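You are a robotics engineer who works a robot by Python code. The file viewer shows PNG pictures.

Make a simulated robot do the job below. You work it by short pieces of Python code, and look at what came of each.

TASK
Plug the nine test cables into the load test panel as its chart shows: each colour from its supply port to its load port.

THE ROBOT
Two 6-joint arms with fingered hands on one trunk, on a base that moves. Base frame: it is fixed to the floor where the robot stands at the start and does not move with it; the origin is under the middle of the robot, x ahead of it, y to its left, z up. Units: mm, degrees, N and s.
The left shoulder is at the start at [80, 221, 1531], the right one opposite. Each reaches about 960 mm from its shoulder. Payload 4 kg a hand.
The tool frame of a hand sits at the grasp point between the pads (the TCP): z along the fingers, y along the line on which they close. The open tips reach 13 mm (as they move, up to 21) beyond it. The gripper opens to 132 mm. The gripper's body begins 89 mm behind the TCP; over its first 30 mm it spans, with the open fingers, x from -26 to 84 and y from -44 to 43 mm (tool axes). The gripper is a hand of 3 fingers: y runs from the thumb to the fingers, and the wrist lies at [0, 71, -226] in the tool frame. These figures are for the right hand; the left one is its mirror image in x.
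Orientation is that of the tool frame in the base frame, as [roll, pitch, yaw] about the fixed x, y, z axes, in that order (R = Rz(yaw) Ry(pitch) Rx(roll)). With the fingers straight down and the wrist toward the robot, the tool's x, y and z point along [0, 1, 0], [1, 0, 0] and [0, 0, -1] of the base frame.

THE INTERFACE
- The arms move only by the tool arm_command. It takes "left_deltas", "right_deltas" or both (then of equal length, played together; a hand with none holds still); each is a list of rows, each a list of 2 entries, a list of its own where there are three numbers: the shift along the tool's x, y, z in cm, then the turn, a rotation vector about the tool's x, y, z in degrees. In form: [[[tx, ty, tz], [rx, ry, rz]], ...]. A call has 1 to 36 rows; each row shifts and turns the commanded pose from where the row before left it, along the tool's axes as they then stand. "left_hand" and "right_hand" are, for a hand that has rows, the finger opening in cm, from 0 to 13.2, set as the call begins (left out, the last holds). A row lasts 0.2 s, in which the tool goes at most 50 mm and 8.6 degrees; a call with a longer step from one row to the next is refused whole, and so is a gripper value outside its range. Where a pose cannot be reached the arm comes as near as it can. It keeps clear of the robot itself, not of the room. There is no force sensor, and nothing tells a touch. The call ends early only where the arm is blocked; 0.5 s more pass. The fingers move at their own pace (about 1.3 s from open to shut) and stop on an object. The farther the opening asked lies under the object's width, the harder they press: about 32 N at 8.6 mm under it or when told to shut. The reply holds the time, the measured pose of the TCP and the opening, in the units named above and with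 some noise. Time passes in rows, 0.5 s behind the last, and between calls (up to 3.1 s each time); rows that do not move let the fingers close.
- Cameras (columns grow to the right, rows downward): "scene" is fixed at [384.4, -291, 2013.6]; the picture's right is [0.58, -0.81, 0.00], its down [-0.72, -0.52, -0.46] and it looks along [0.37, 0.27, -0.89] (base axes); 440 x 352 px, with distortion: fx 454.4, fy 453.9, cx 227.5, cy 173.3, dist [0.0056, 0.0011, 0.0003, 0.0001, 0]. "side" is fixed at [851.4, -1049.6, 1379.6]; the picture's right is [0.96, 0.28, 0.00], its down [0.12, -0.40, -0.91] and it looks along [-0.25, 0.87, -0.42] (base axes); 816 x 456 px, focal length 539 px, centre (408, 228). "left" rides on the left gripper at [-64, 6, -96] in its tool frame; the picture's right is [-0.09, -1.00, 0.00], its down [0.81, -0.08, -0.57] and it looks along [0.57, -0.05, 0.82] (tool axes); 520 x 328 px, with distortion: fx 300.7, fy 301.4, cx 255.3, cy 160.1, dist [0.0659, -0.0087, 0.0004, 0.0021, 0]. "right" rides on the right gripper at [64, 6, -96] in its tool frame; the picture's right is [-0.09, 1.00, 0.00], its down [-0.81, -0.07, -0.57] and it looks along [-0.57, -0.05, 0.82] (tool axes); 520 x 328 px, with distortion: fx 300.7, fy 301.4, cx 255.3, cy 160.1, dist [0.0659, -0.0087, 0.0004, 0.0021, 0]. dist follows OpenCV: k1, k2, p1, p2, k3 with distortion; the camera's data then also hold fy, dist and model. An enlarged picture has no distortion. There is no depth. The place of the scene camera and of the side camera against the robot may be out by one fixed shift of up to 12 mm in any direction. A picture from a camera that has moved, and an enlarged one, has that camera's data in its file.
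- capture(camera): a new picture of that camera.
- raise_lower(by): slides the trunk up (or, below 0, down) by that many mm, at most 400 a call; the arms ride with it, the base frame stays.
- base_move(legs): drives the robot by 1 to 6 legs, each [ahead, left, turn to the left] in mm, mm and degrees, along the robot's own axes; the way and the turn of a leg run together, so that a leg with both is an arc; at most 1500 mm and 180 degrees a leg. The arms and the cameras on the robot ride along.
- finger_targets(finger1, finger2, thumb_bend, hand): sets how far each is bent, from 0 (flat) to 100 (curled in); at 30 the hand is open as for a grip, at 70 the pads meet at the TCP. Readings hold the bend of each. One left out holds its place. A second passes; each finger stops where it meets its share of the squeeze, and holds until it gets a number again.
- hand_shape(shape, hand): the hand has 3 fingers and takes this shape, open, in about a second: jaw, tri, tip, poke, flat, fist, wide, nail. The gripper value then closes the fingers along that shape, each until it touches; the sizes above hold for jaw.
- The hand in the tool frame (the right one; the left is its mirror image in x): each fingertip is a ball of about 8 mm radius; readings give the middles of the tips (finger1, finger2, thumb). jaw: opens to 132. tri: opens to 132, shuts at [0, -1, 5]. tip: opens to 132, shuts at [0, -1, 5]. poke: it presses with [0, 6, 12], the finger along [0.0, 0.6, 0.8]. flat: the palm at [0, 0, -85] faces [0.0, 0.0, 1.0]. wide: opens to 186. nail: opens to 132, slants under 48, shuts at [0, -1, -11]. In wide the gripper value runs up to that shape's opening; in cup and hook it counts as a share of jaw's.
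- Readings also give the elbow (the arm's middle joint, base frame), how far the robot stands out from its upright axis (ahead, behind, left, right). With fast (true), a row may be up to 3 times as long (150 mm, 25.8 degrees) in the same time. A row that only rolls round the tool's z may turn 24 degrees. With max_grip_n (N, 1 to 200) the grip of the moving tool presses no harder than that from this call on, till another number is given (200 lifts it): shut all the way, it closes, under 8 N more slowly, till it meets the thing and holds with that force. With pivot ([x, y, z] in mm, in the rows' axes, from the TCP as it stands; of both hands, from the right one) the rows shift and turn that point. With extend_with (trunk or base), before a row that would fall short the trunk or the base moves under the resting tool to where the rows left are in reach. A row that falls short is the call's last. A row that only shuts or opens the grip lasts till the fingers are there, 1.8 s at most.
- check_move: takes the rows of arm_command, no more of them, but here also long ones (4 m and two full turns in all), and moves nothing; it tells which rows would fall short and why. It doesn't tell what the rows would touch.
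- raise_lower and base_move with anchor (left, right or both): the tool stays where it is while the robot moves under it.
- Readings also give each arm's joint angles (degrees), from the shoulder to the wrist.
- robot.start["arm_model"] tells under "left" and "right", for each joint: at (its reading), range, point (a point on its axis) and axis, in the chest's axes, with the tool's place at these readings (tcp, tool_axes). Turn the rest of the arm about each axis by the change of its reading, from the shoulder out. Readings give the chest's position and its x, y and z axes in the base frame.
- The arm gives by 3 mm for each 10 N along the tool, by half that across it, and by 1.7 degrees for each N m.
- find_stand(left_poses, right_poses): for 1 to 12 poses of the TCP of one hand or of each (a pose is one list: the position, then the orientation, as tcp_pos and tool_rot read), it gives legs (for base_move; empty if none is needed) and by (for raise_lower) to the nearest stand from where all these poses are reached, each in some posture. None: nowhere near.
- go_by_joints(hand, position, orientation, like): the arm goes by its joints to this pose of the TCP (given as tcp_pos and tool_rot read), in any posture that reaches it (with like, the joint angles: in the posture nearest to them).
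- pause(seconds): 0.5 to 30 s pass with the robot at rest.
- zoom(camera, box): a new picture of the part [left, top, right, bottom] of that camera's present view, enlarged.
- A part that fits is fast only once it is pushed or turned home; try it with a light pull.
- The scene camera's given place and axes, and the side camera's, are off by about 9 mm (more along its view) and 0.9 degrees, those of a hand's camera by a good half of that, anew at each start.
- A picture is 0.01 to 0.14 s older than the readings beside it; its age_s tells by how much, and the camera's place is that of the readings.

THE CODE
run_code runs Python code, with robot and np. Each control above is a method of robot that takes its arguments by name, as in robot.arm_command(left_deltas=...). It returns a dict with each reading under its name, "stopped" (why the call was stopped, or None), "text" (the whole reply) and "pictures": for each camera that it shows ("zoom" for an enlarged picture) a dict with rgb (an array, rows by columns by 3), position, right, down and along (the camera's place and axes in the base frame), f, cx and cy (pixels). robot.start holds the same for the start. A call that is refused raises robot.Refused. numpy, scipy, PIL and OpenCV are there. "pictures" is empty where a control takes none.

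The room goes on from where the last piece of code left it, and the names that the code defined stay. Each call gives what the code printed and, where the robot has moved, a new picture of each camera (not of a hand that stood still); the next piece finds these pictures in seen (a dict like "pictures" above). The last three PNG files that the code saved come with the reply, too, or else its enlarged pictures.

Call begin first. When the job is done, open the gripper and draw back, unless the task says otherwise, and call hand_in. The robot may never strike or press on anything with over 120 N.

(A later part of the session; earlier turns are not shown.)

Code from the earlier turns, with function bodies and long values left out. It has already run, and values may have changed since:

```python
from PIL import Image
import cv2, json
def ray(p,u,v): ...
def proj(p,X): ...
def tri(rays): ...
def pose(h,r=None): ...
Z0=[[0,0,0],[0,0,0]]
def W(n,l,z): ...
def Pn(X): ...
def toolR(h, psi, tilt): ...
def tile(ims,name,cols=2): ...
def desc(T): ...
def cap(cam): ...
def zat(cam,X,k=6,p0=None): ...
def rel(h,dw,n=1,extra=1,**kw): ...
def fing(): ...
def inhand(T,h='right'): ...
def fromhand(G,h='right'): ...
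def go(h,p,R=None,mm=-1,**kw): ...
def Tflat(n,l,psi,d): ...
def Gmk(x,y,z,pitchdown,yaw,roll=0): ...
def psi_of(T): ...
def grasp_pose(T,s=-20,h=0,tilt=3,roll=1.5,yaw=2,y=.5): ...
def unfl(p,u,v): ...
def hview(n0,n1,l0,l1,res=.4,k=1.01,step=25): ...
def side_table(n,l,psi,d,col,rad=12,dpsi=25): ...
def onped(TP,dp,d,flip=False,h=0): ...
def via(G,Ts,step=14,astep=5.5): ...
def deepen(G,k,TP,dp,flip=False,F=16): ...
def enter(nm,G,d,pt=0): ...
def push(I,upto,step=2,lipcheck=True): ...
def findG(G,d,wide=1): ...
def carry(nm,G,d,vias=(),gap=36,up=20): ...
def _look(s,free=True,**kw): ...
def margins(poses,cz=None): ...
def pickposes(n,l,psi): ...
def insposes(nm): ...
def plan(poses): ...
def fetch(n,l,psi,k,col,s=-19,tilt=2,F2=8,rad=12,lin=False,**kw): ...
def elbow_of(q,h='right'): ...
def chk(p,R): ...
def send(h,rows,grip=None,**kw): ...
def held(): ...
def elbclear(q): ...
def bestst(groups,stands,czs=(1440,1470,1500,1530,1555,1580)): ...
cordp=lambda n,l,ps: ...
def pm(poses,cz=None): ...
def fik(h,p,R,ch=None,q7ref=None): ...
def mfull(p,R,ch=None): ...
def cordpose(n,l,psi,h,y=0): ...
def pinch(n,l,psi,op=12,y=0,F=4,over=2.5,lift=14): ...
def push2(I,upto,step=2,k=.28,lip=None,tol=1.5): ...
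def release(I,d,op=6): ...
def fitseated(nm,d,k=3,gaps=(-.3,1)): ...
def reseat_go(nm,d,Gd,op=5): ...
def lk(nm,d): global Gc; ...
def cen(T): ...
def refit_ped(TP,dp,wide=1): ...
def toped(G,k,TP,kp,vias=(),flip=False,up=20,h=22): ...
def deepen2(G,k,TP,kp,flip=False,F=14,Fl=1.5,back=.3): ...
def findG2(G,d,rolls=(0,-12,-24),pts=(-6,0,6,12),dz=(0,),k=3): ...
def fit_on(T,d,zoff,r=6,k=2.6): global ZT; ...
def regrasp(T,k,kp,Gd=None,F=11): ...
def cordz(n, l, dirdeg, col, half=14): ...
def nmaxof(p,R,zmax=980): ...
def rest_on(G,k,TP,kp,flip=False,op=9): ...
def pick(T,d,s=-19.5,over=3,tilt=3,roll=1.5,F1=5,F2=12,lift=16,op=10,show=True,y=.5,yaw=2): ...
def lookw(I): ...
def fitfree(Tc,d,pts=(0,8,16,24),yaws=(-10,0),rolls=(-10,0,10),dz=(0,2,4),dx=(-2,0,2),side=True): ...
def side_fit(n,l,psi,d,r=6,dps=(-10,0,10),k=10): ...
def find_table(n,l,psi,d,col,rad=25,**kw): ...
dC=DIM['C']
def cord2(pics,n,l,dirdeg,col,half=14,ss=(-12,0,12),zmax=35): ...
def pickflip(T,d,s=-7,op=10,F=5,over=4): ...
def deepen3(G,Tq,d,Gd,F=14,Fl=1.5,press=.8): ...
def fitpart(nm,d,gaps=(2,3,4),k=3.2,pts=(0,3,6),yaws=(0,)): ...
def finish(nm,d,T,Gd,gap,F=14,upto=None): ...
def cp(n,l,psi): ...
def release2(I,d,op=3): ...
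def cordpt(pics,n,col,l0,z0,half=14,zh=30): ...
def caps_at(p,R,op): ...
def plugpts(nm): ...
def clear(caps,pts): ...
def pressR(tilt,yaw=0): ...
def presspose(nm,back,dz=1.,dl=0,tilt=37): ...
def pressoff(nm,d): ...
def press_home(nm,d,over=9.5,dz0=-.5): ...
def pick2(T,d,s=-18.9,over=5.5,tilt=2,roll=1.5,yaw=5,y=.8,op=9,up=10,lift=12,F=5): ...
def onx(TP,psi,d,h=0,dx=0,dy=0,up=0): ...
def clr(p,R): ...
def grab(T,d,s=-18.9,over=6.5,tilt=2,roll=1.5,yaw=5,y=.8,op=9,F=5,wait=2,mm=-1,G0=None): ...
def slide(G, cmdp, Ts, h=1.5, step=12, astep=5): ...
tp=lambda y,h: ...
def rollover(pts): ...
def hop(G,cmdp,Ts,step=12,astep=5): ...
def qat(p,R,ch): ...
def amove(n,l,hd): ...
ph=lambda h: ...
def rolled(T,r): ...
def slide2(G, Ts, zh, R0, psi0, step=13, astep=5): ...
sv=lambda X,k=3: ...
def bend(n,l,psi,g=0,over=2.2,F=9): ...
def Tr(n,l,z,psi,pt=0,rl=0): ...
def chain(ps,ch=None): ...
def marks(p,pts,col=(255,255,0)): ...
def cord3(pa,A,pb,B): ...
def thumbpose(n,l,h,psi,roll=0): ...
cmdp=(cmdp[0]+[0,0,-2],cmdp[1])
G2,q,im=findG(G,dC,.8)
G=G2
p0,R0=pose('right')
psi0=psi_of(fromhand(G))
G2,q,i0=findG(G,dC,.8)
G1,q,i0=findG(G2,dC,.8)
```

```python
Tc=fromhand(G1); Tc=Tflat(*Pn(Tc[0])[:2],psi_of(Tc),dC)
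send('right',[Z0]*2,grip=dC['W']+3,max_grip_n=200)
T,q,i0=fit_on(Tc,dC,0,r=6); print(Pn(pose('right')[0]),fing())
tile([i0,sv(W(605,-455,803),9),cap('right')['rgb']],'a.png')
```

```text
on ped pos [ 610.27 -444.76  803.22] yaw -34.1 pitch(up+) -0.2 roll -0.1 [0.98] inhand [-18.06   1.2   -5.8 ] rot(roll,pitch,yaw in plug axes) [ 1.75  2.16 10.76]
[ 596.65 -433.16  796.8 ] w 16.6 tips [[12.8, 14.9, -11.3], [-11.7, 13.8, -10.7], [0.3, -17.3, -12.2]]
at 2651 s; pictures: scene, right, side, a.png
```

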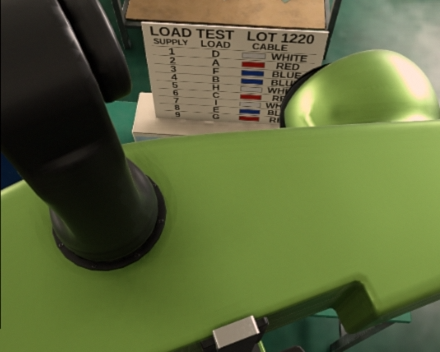

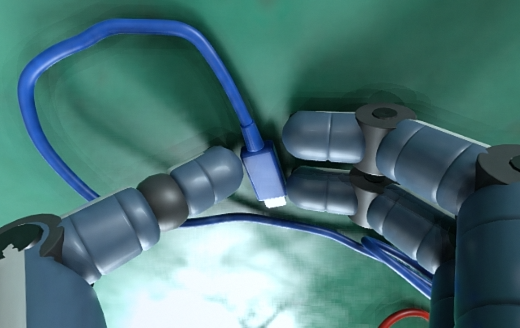

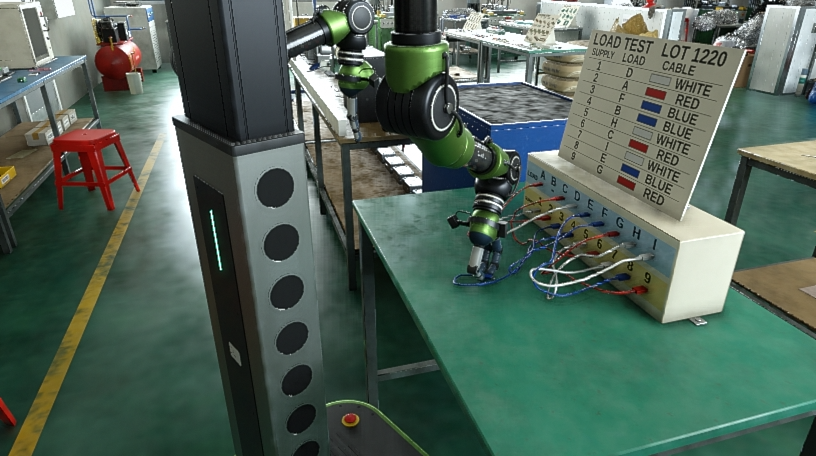

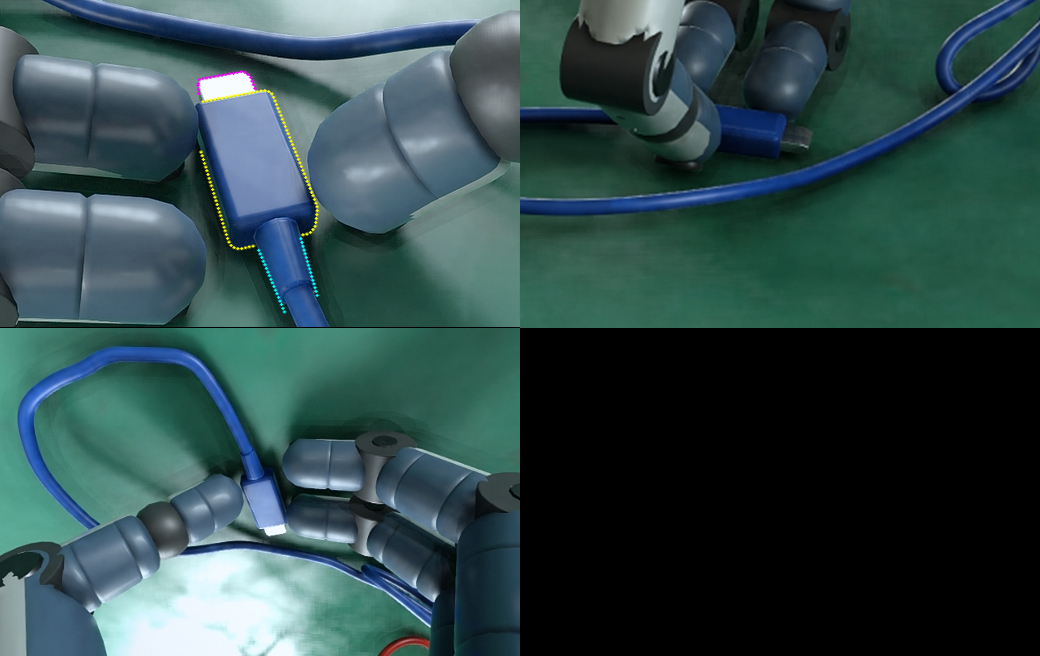

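```python
send('right',[Z0],grip=0,max_grip_n=5); send('right',[Z0]*3)
G,q,i0=findG(Gmk(-18.5,-2.6,-5.6,2,-6,2),dC,.8); print(Pn(pose('right')[0]))
PH=cap('right'); PSD=zat('side',W(605,-460,803),7)
Image.fromarray(PSD['rgb']).save('b.png'); Image.fromarray(cv2.resize(PH['rgb'],None,fx=2,fy=2,interpolation=cv2.INTER_CUBIC)).save('c.png')
tile([i0],'a.png')
```

```text
inhand [-19.49  -2.3   -5.7 ] rot(roll,pitch,yaw in plug axes) [ 2.23  2.49 -0.57] [0.92] w 9.6 tips [[11.7, 6.5, -11.5], [-11.6, 11.2, -10.3], [0.6, -15.0, -14.2]]
[ 596.24 -433.62  796.9 ]
at 2653 s; pictures: scene, right, side, b.png, c.png, a.png
```

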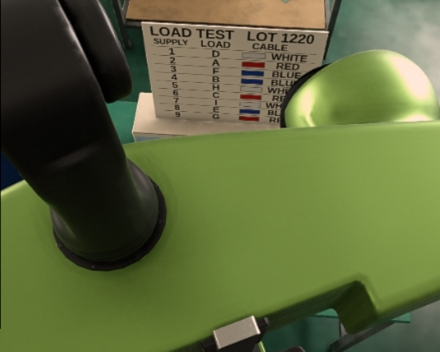

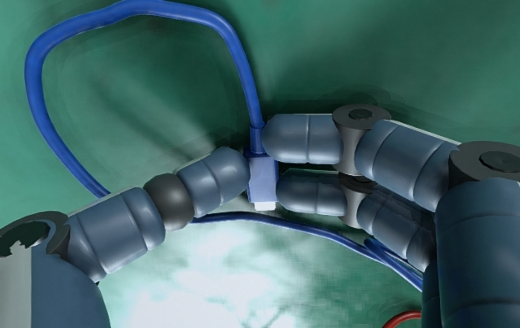

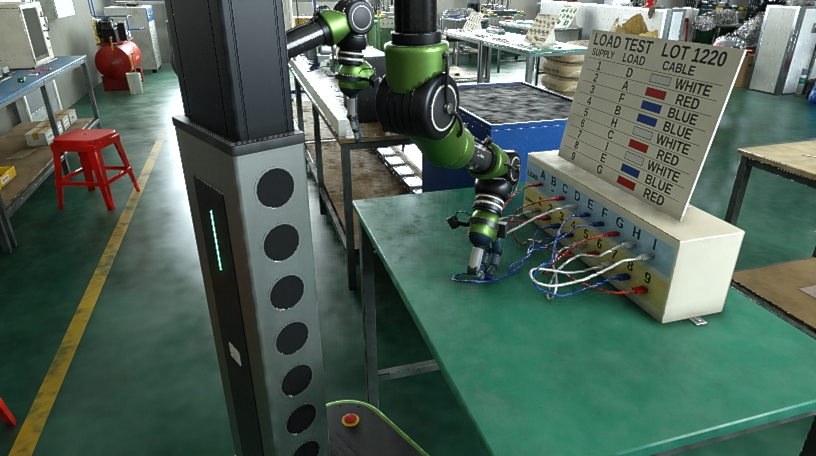

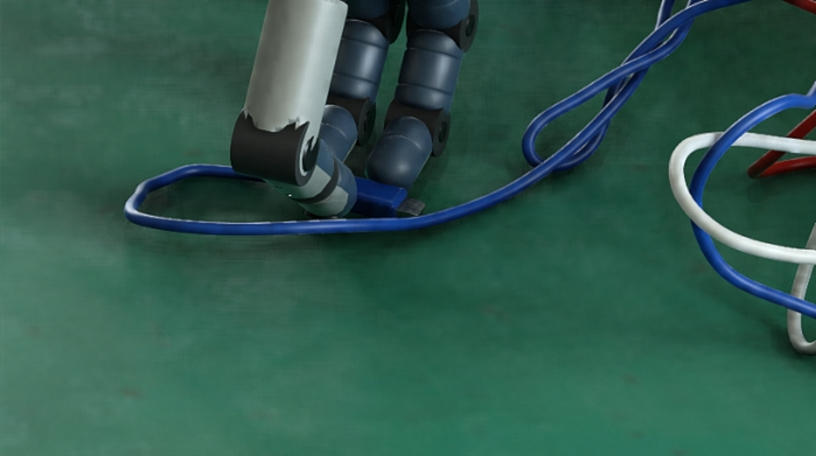

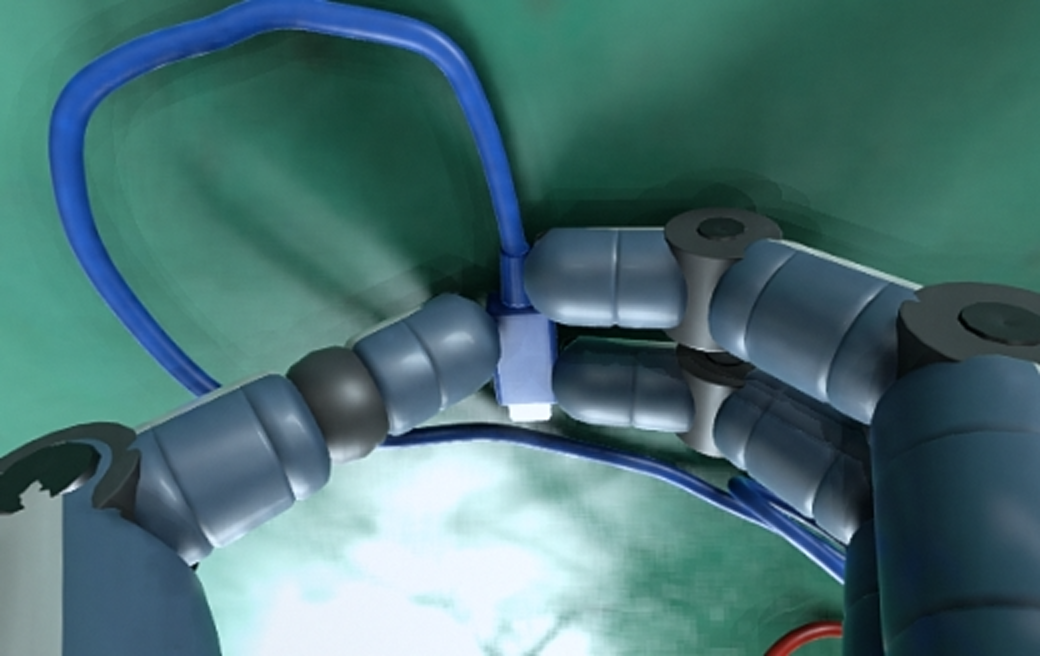

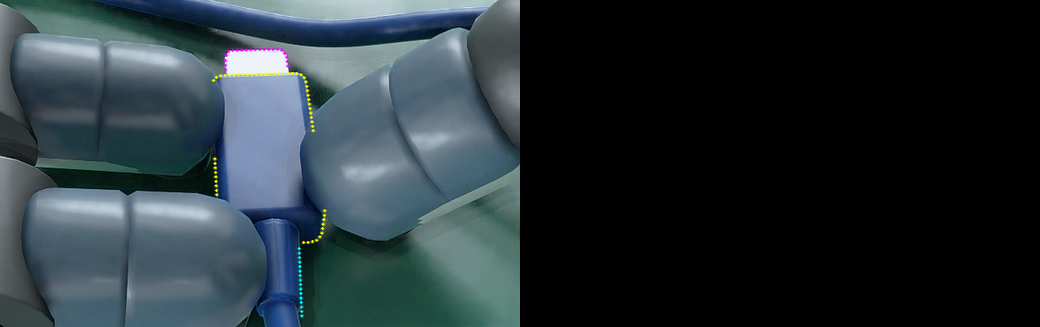

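```python
def cord3b(pa,A,pb,B,T=None):
    B=np.array(B,float); Bd=np.concatenate([np.linspace(B[i],B[i+1],60) for i in range(len(B)-1)]); rb=[ray(pb,*b) for b in Bd]; out=[]
    for a in A:
        ra=ray(pa,*a); best=min((tri([ra,r]) for r in rb),key=lambda t:t[1][0]); out.append(best[0])
        print(a,Pn(best[0]).round(1),round(best[1][0],1),(T[1].T@(best[0]-T[0])).round(1) if T else '')
    return out
Tc=fromhand(G); print(desc(Tc))
A=[(x/2,y/2) for x,y in [(70,200),(120,295),(200,380),(400,440),(480,430),(530,437),(600,455),(680,478),(750,512)]]
B=[(130,212),(170,225),(240,228),(320,227),(400,224),(440,217),(480,203),(520,184),(560,158),(600,120)]
cc=cord3b(PH,A,PSD,B,Tc)
# the plug's own nose in the side picture, as a check on the camera offset
print(proj(PSD,Tc[0]+Tc[1]@[6.3,0,1]))
```

```text
pos [ 608.41 -448.71  803.38] yaw -45.4 pitch(up+) -0.4 roll 0.5
(35.0, 100.0) [ 529.1 -454.2  814.5] 0.0 [-51.9 -60.2  11.3]
(60.0, 147.5) [ 540.2 -463.9  816.7] 0.1 [-37.2 -59.1  13.6]
(100.0, 190.0) [ 556.1 -471.4  817.9] 0.0 [-20.7 -53.   14.9]
(200.0, 220.0) [ 592.6 -468.8  811.2] 0.1 [  3.2 -25.3   8.1]
(240.0, 215.0) [ 605.9 -461.1  805.6] 0.0 [  7.1 -10.4   2.4]
(265.0, 218.5) [ 616.5 -457.6  803.5] 0.0 [12.  -0.5  0.2]
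(300.0, 227.5) [ 632.  -452.3  802.7] 0.0 [19.1 14.2 -0.6]
(340.0, 239.0) [ 649.6 -445.4  803.3] 0.0 [26.6 31.6 -0.2]
(375.0, 256.0) [ 665.1 -440.2  807. ] 0.0 [33.7 46.3  3.4]
[[422.67 209.28]]
at 2653 s; pictures: none, as the robot has not moved
```

```python
p0,R0=pose('right'); fw=Tc[1][:,0]*[1,1,0]
# find the unloaded height first
rel('right',[0,0,5],n=3); z1=pose('right')[0][2]; print(z1)
rel('right',[0,0,p0[2]+7.5-z1],n=2)
G1,q,i0=findG(G,dC,.8); print(Pn(pose('right')[0]))
p1,R1=pose('right'); pt_=p0+fw*16.3; pt_[2]=p1[2]
go('right',pt_,R0,step=4); send('right',[Z0])
G2,q,i1=findG(G1,dC,.8); print(Pn(pose('right')[0]))
tile([i0,i1,sv(W(612,-455,805),9),cap('right')['rgb']],'a.png')
```

```text
798.9
inhand [-19.78  -3.82  -5.71] rot(roll,pitch,yaw in plug axes) [-6.33  7.13 -5.94] [0.41] w 4.9 tips [[11.5, 5.0, -12.5], [-12.2, 7.7, -12.4], [-0.2, -10.3, -14.1]]
[ 595.18 -433.42  804.  ]
inhand [-19.31  -6.55  -3.74] rot(roll,pitch,yaw in plug axes) [-8.89  3.64 -6.2 ] [0.33] w 0.0 tips [[12.1, 3.9, -12.2], [-11.4, 3.5, -11.1], [0.3, -7.0, -13.3]]
[ 608.68 -443.7   805.2 ]
at 2657 s; pictures: scene, right, side, a.png
```

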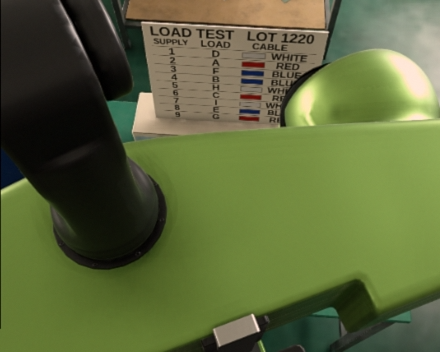

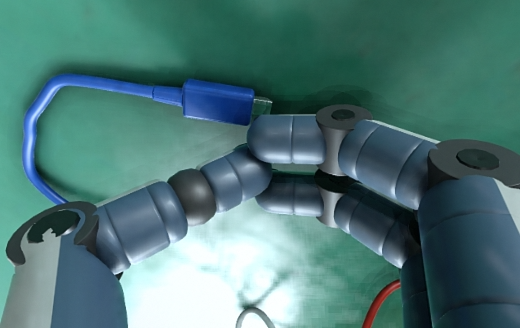

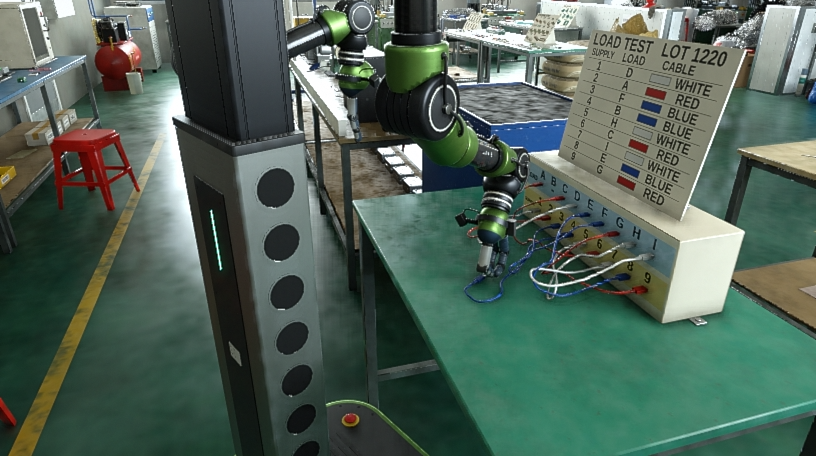

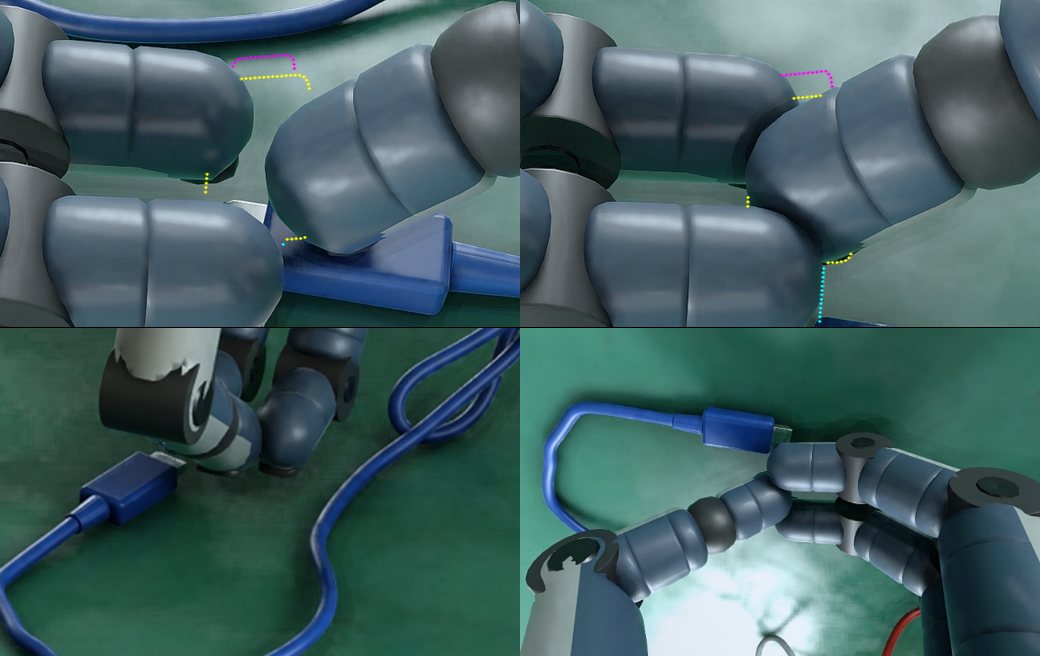

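```python
rel('right',[0,0,30],n=3)
send('right',[Z0],grip=21.5,max_grip_n=200)
go('right',*grasp_pose(Tflat(588,-432,30,dC),-19,40,2,1.5,5,.8),step=14,astep=7.5); send('right',[Z0]*2)
TB,q,i0=fit_on(Tflat(586,-432,30,dC),dC,0,r=9)
tile([i0,hview(510,680,-550,-380,.4),sv(W(590,-460,803),4)],'a.png')
```

```text
on ped pos [ 595.91 -434.3   803.36] yaw 19.9 pitch(up+) 0.1 roll -0.1 [0.28] inhand [-21.67  -8.1   35.94] rot(roll,pitch,yaw in plug axes) [  1.14   2.14 -15.13]
at 2663 s; pictures: scene, right, side, a.png
```

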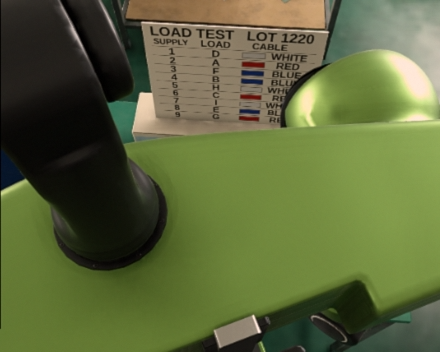

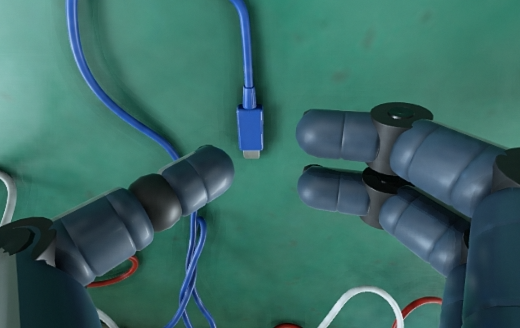

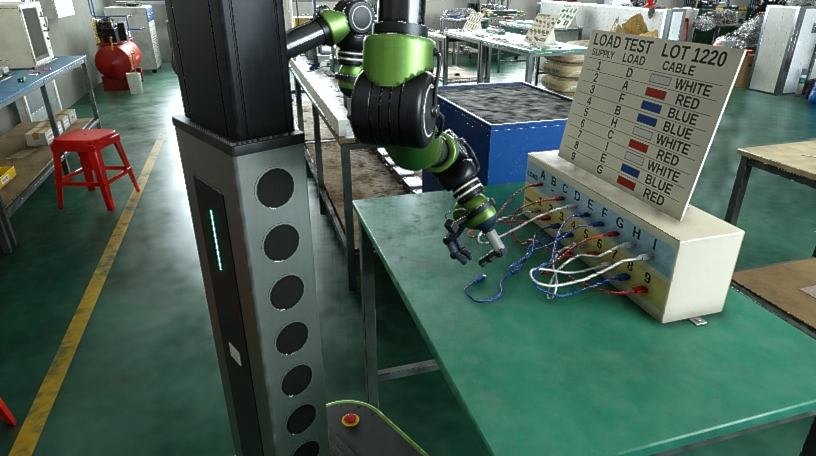

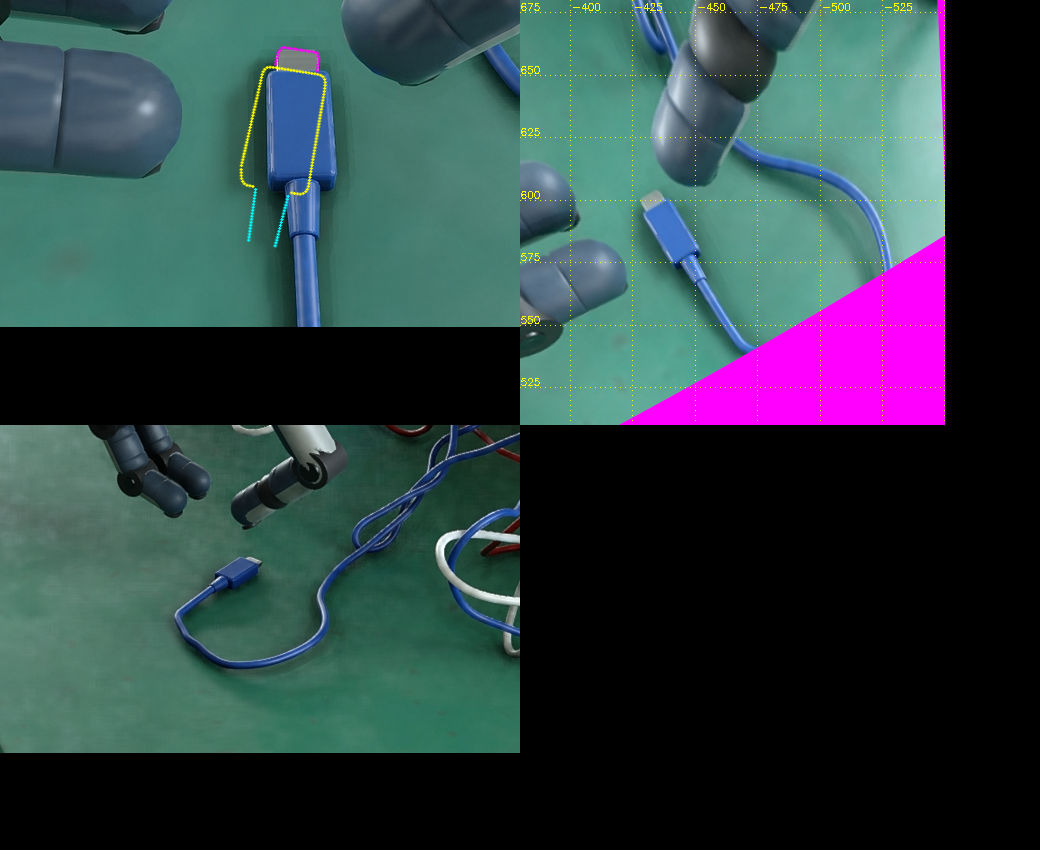

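```python
TB,q,i0=fit_on(Tflat(596,-434,32,dC),dC,0,r=4)
T1,G,cmdp,ims=grab(TB,dC,s=-18.6,over=6.8)
tile(ims,'a.png')
```

```text
on ped pos [ 596.22 -434.85  803.35] yaw 30.9 pitch(up+) -0.1 roll 0.1 [0.99] inhand [-21.62  -8.73  35.97] rot(roll,pitch,yaw in plug axes) [ 1.49  2.2  -4.12]
on ped pos [ 595.62 -436.01  803.41] yaw 31.0 pitch(up+) -0.1 roll 0.0 [0.99] inhand [-18.19  -2.37  10.9 ] rot(roll,pitch,yaw in plug axes) [ 1.43  2.13 -4.94]
on ped pos [ 595.42 -435.37  803.22] yaw 31.0 pitch(up+) -0.3 roll -0.0 [0.84] inhand [-18.73  -2.89  -0.56] rot(roll,pitch,yaw in plug axes) [ 1.31  2.14 -4.9 ]
on ped pos [ 596.28 -435.21  803.31] yaw 31.1 pitch(up+) -0.1 roll -0.0 [0.96] inhand [-18.93  -2.09  -5.33] rot(roll,pitch,yaw in plug axes) [ 1.58  2.09 -4.8 ]
down z 797.3
inhand [-15.45  -2.45  -6.63] rot(roll,pitch,yaw in plug axes) [ 0.98  2.39 -3.8 ] [0.91] w 11.8 tips [[12.7, 12.4, -12.0], [-11.9, 10.6, -12.2], [0.2, -13.7, -14.6]]
at 2668 s; pictures: scene, right, side, a.png
```

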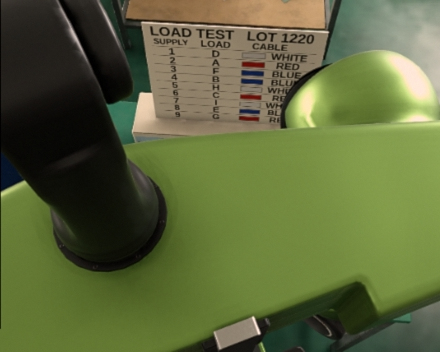

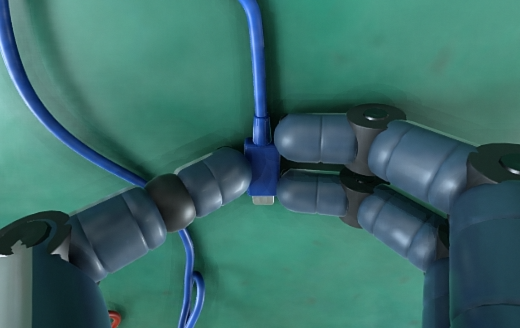

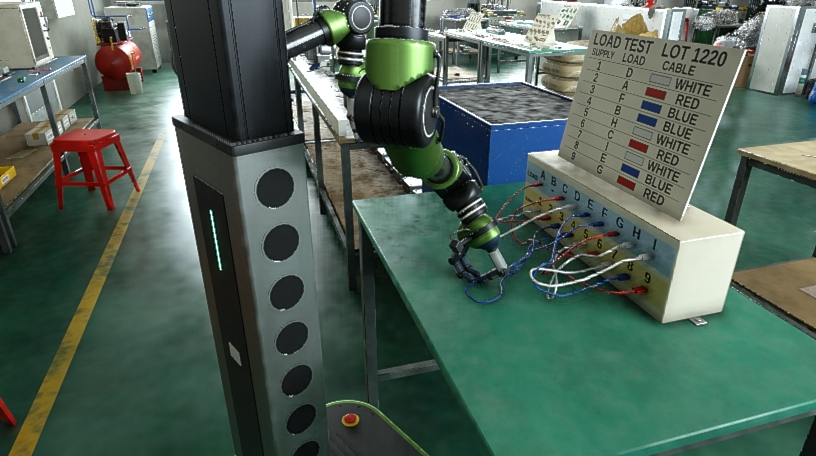

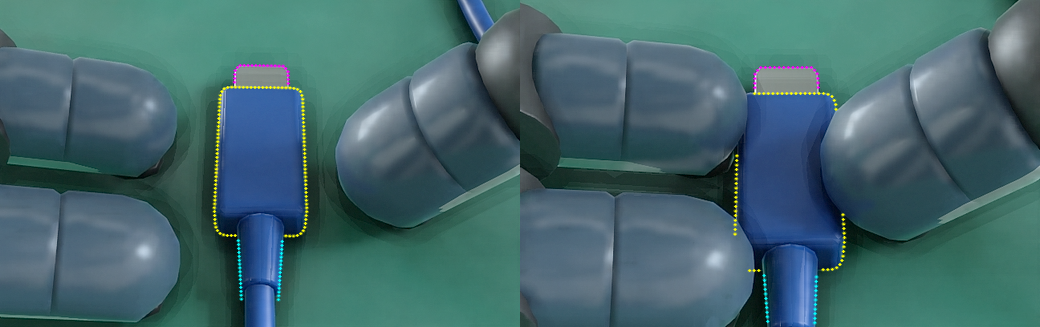

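```python
Tc=fromhand(G)
send('right',[Z0]*2,grip=dC['W']+8,max_grip_n=200); rel('right',[0,0,12],n=2)
TB,q,i0=fit_on(Tflat(*Pn(Tc[0])[:2],psi_of(Tc),dC),dC,0,r=4)
T1,G,cmdp,ims=grab(TB,dC,s=-19.8,over=6.0,op=7)
tile(ims,'a.png')
```

```text
on ped pos [ 593.43 -434.64  803.35] yaw 44.4 pitch(up+) -0.0 roll -0.0 [0.06] inhand [-17.9    0.85   0.46] rot(roll,pitch,yaw in plug axes) [1.63 1.89 8.38]
on ped pos [ 594.68 -434.15  803.35] yaw 44.7 pitch(up+) 0.0 roll -0.0 [0.08] inhand [-20.2   -2.34  13.13] rot(roll,pitch,yaw in plug axes) [ 1.5   2.06 -4.44]
Traceback (most recent call last):
  File "code521", line 4, in <module>
    T1,G,cmdp,ims=grab(TB,dC,s=-19.8,over=6.0,op=7)
                  ~~~~^^^^^^^^^^^^^^^^^^^^^^^^^^^^^
  File "code361", line 5, in grab
    if q<.6: raise RuntimeError('poor fit')
             ^^^^^^^^^^^^^^^^^^^^^^^^^^^^^^
RuntimeError: poor fit
at 2672 s; pictures: scene, right, side, 5524_zoom.png, 5527_zoom.png
```

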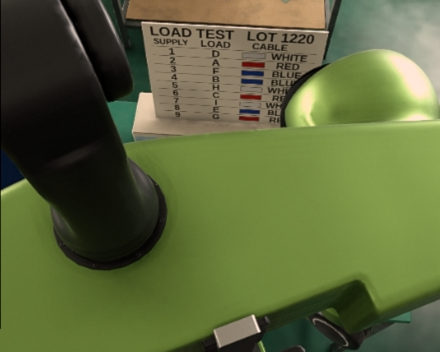

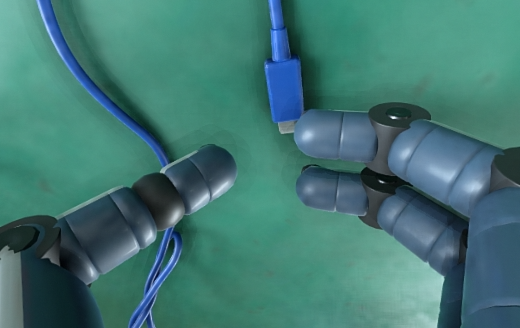

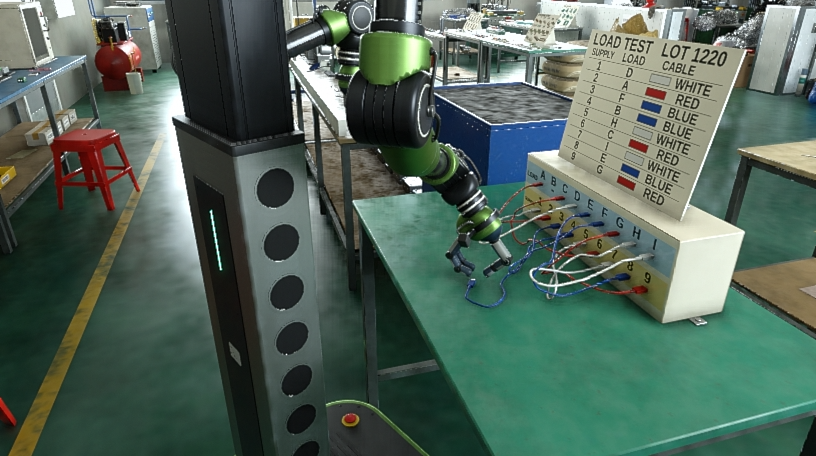

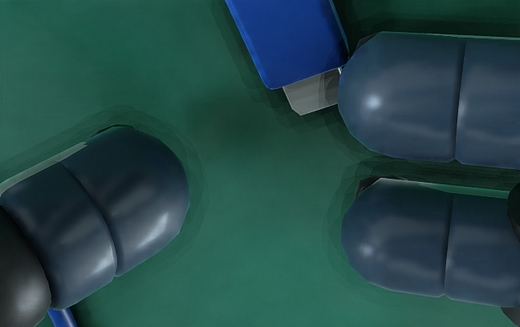

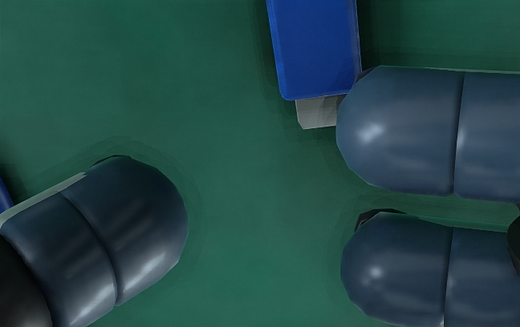

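```python
rel('right',[0,0,45],n=4)
go('right',W(540,-475,885),toolR('right',60,2),step=14,astep=7.5,grip=60); send('right',[Z0]*2)
tile([hview(490,670,-570,-390,.36),sv(W(590,-470,803),4)],'a.png')
for ps_ in (100,125,150,180,200): print(ps_,qat(*cordpose(540,-515,ps_,0,1.5),None))
```

```text
100 (array([   4.,  -36.,    0.,   91.,  -21.,  -16., -152.]), 1)
125 (array([ 28., -35.,   0.,  90.,  49., -33., 105.]), -36)
150 (array([ 38., -32.,   0.,  89.,  48., -57.,  80.]), -47)
180 (array([ 37., -27.,   0.,  87.,  40., -76.,  62.]), -34)
200 (array([ 33., -24.,   0.,  86.,  34., -86.,  51.]), -22)
at 2675 s; pictures: scene, right, side, a.png
```

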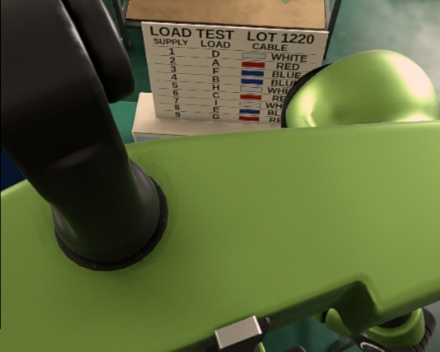

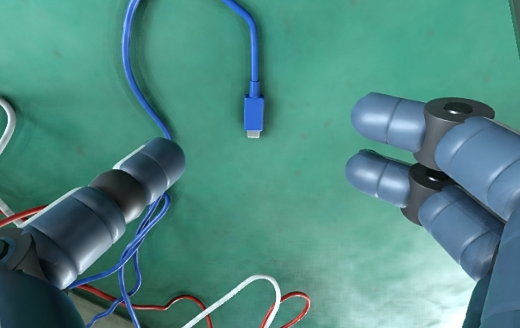

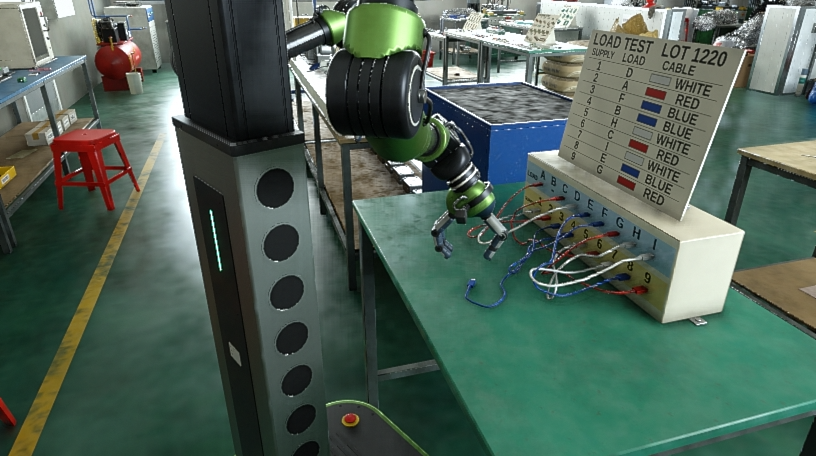

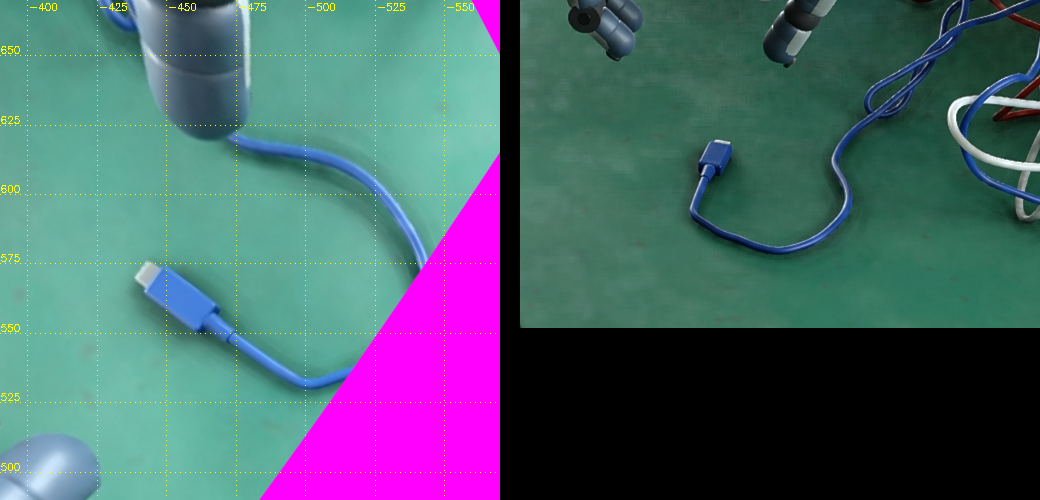

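```python
TB,q,i0=fit_on(Tflat(569,-445,54,dC),dC,0,r=5)
send('right',[Z0],grip=21)
T1,G,cmdp,ims=grab(TB,dC,s=-19.3,over=6.2,op=8)
tile(ims,'a.png')
```

```text
on ped pos [ 568.81 -446.28  803.39] yaw 53.3 pitch(up+) -0.1 roll 0.0 [0.87] inhand [-35.3   -9.85  81.3 ] rot(roll,pitch,yaw in plug axes) [-0.19  1.95 -6.99]
on ped pos [ 566.6  -446.54  803.27] yaw 53.2 pitch(up+) -0.3 roll 0.0 [0.98] inhand [-19.46  -4.25   9.92] rot(roll,pitch,yaw in plug axes) [ 1.23  2.64 -5.1 ]
on ped pos [ 567.63 -446.37  803.3 ] yaw 53.4 pitch(up+) 0.1 roll -0.0 [0.91] inhand [-19.51  -2.13   1.14] rot(roll,pitch,yaw in plug axes) [ 1.49  1.94 -4.91]
on ped pos [ 567.16 -446.41  803.25] yaw 53.2 pitch(up+) -0.2 roll 0.0 [0.93] inhand [-18.29  -2.67  -7.3 ] rot(roll,pitch,yaw in plug axes) [ 1.57  2.08 -5.05]
down z 795.3
inhand [-18.66  -2.63  -6.62] rot(roll,pitch,yaw in plug axes) [ 1.43  1.76 -5.14] [0.92] w 18.5 tips [[12.5, 15.0, -13.2], [-12.5, 14.8, -12.5], [0.3, -15.7, -14.2]]
at 2683 s; pictures: scene, right, side, a.png
```

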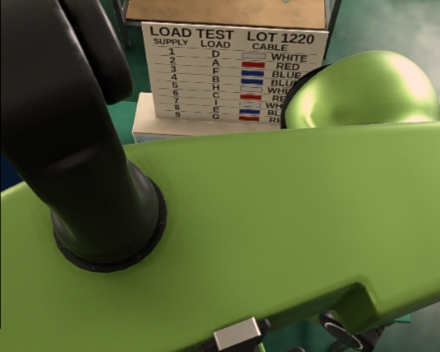

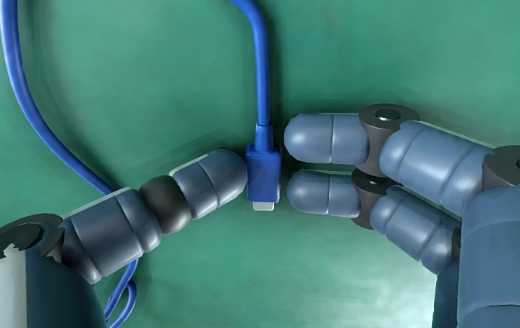

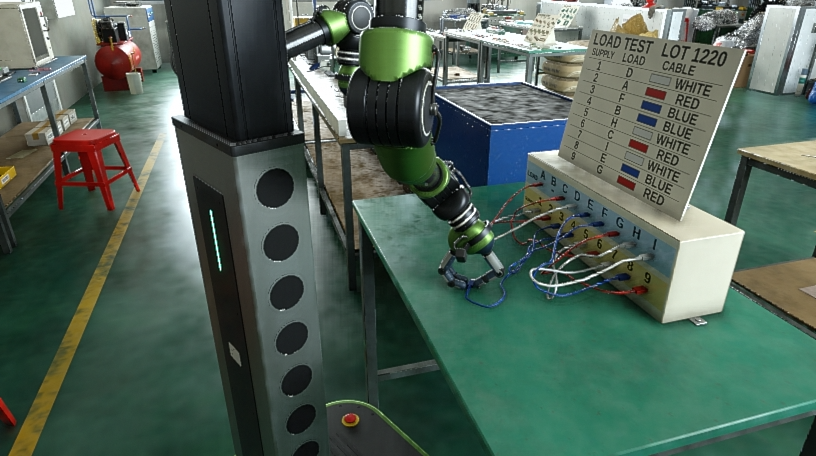

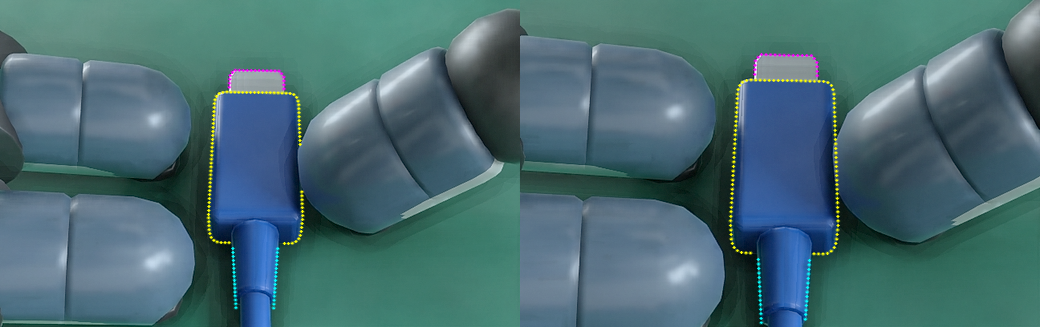

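```python
send('right',[Z0],grip=dC['W']+8,max_grip_n=200); rel('right',[0,0,11],n=2); send('right',[Z0])
def poseavg(k=4):
    P_=[]
    for i in range(k): send('right',[Z0]); P_.append(pose('right')[0])
    return np.mean(P_,0),np.std(P_,0)
pa,sd=poseavg(); print(Pn(pa),sd)
T,q,i0=fit_on(T1,dC,0,r=3)
Gh,q,i1=findG(inhand(T),dC,.5)
tile([i0,i1],'a.png')
```

```text
[ 555.65 -459.23  803.45] [0.   0.   0.05]
on ped pos [ 567.9  -443.87  803.36] yaw 53.5 pitch(up+) 0.2 roll -0.0 [0.93] inhand [-19.49  -2.33   0.75] rot(roll,pitch,yaw in plug axes) [ 1.49  1.73 -4.75]
inhand [-19.46  -2.32   0.66] rot(roll,pitch,yaw in plug axes) [ 1.37  1.59 -4.73] [0.96] w 20.5 tips [[11.5, 17.8, -11.3], [-11.9, 18.4, -10.7], [-0.4, -20.3, -11.9]]
at 2687 s; pictures: scene, right, side, a.png
```

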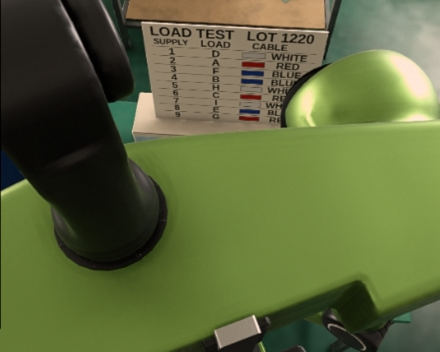

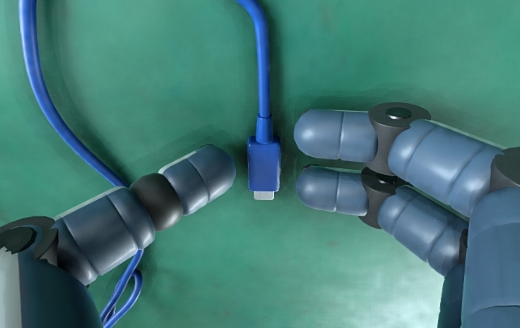

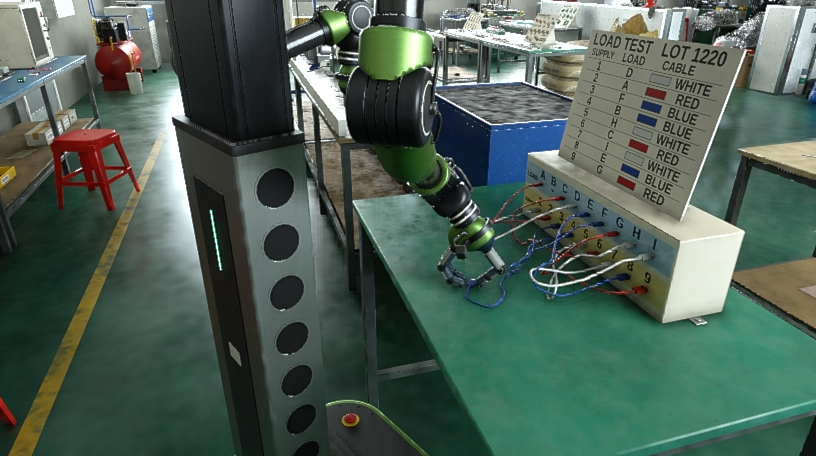

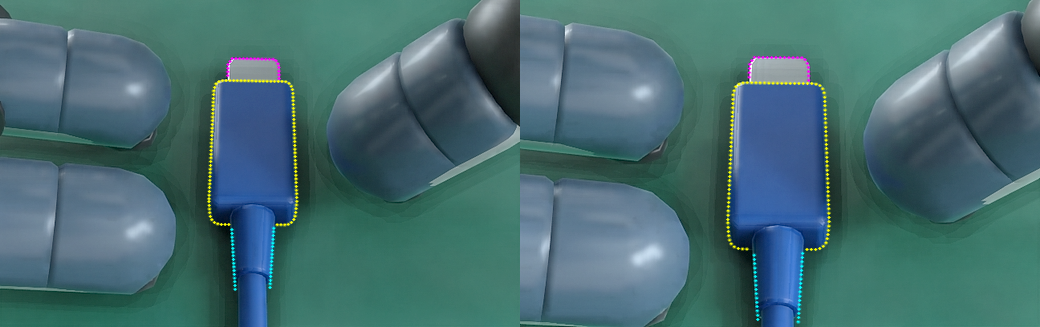

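```python
p0,R0=pose('right'); rel('right',[0,0,-10.3],n=3); cmdp=(p0+[0,0,-10.3],R0); print(Pn(pose('right')[0]),fing())
send('right',[Z0],grip=0,max_grip_n=5); send('right',[Z0]*2)
G,q,i2=findG(Gmk(-19.3,-2.4,-5.8,1.8,-7,1.5),dC,.8); print(Pn(pose('right')[0]))
tile([i2],'a.png')
```

```text
[ 556.43 -460.43  796.7 ] w 21.6 tips [[12.0, 17.8, -12.1], [-11.9, 18.4, -10.7], [0.2, -19.4, -12.4]]
inhand [-17.39  -3.74  -6.13] rot(roll,pitch,yaw in plug axes) [ 1.17  2.3  -9.22] [0.97] w 9.9 tips [[11.9, 9.8, -11.9], [-12.0, 9.9, -11.3], [0.7, -13.6, -13.8]]
[ 557.18 -459.24  796.  ]
at 2690 s; pictures: scene, right, side, a.png
```

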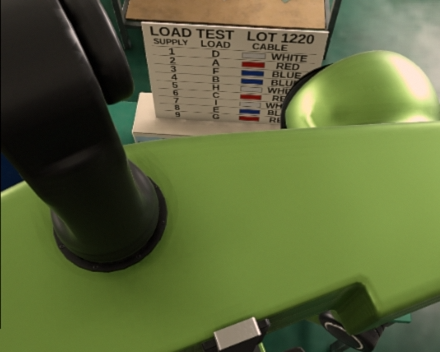

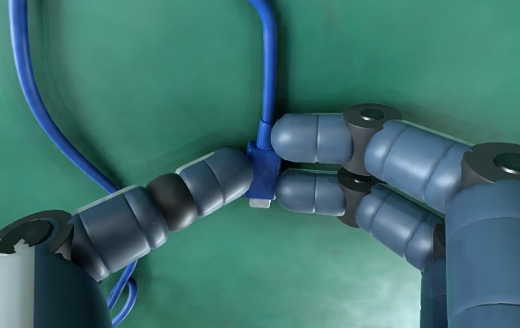

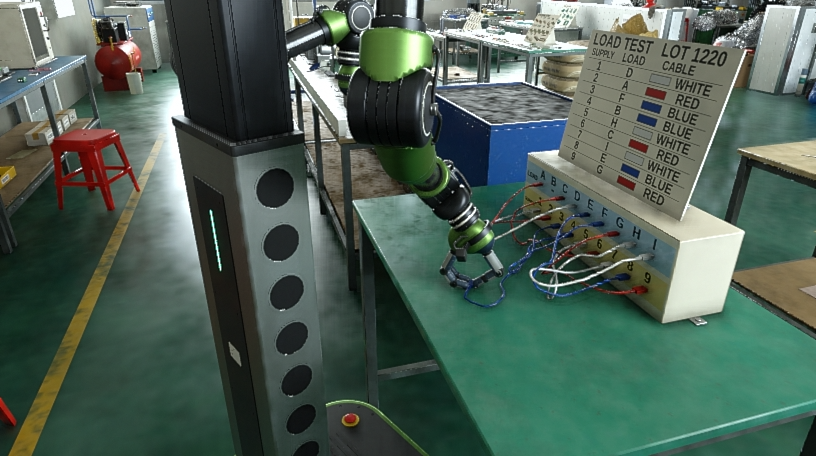

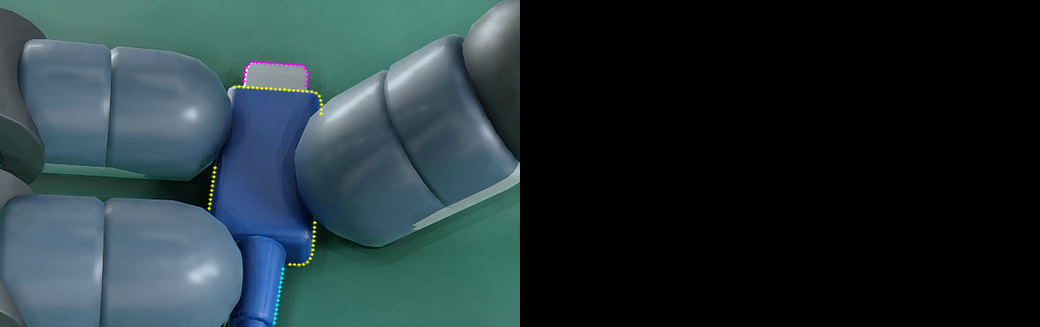

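```python
slide(G,cmdp,[Tflat(582,-458,35,dC),Tflat(592,-474,18,dC),Tflat(596,-483,8,dC)],h=1.5,step=8,astep=4)
G2,q,i0=findG(G,dC,.8)
PH=cap('right'); PSD=zat('side',W(605,-480,803),7)
Image.fromarray(PSD['rgb']).save('b.png'); Image.fromarray(cv2.resize(PH['rgb'],None,fx=2,fy=2,interpolation=cv2.INTER_CUBIC)).save('c.png')
tile([i0,hview(550,670,-550,-420,.3)],'a.png')
```

```text
[ 576.38 -485.04  797.5 ] w 8.3 tips [[12.1, 10.8, -10.6], [-12.2, 11.1, -11.2], [-0.1, -12.5, -13.3]]
inhand [-17.58  -3.75  -5.14] rot(roll,pitch,yaw in plug axes) [  0.96   0.57 -10.42] [0.98] w 8.3 tips [[12.1, 10.8, -10.6], [-12.2, 11.1, -11.2], [-0.1, -12.5, -13.3]]
at 2693 s; pictures: scene, right, side, b.png, c.png, a.png
```

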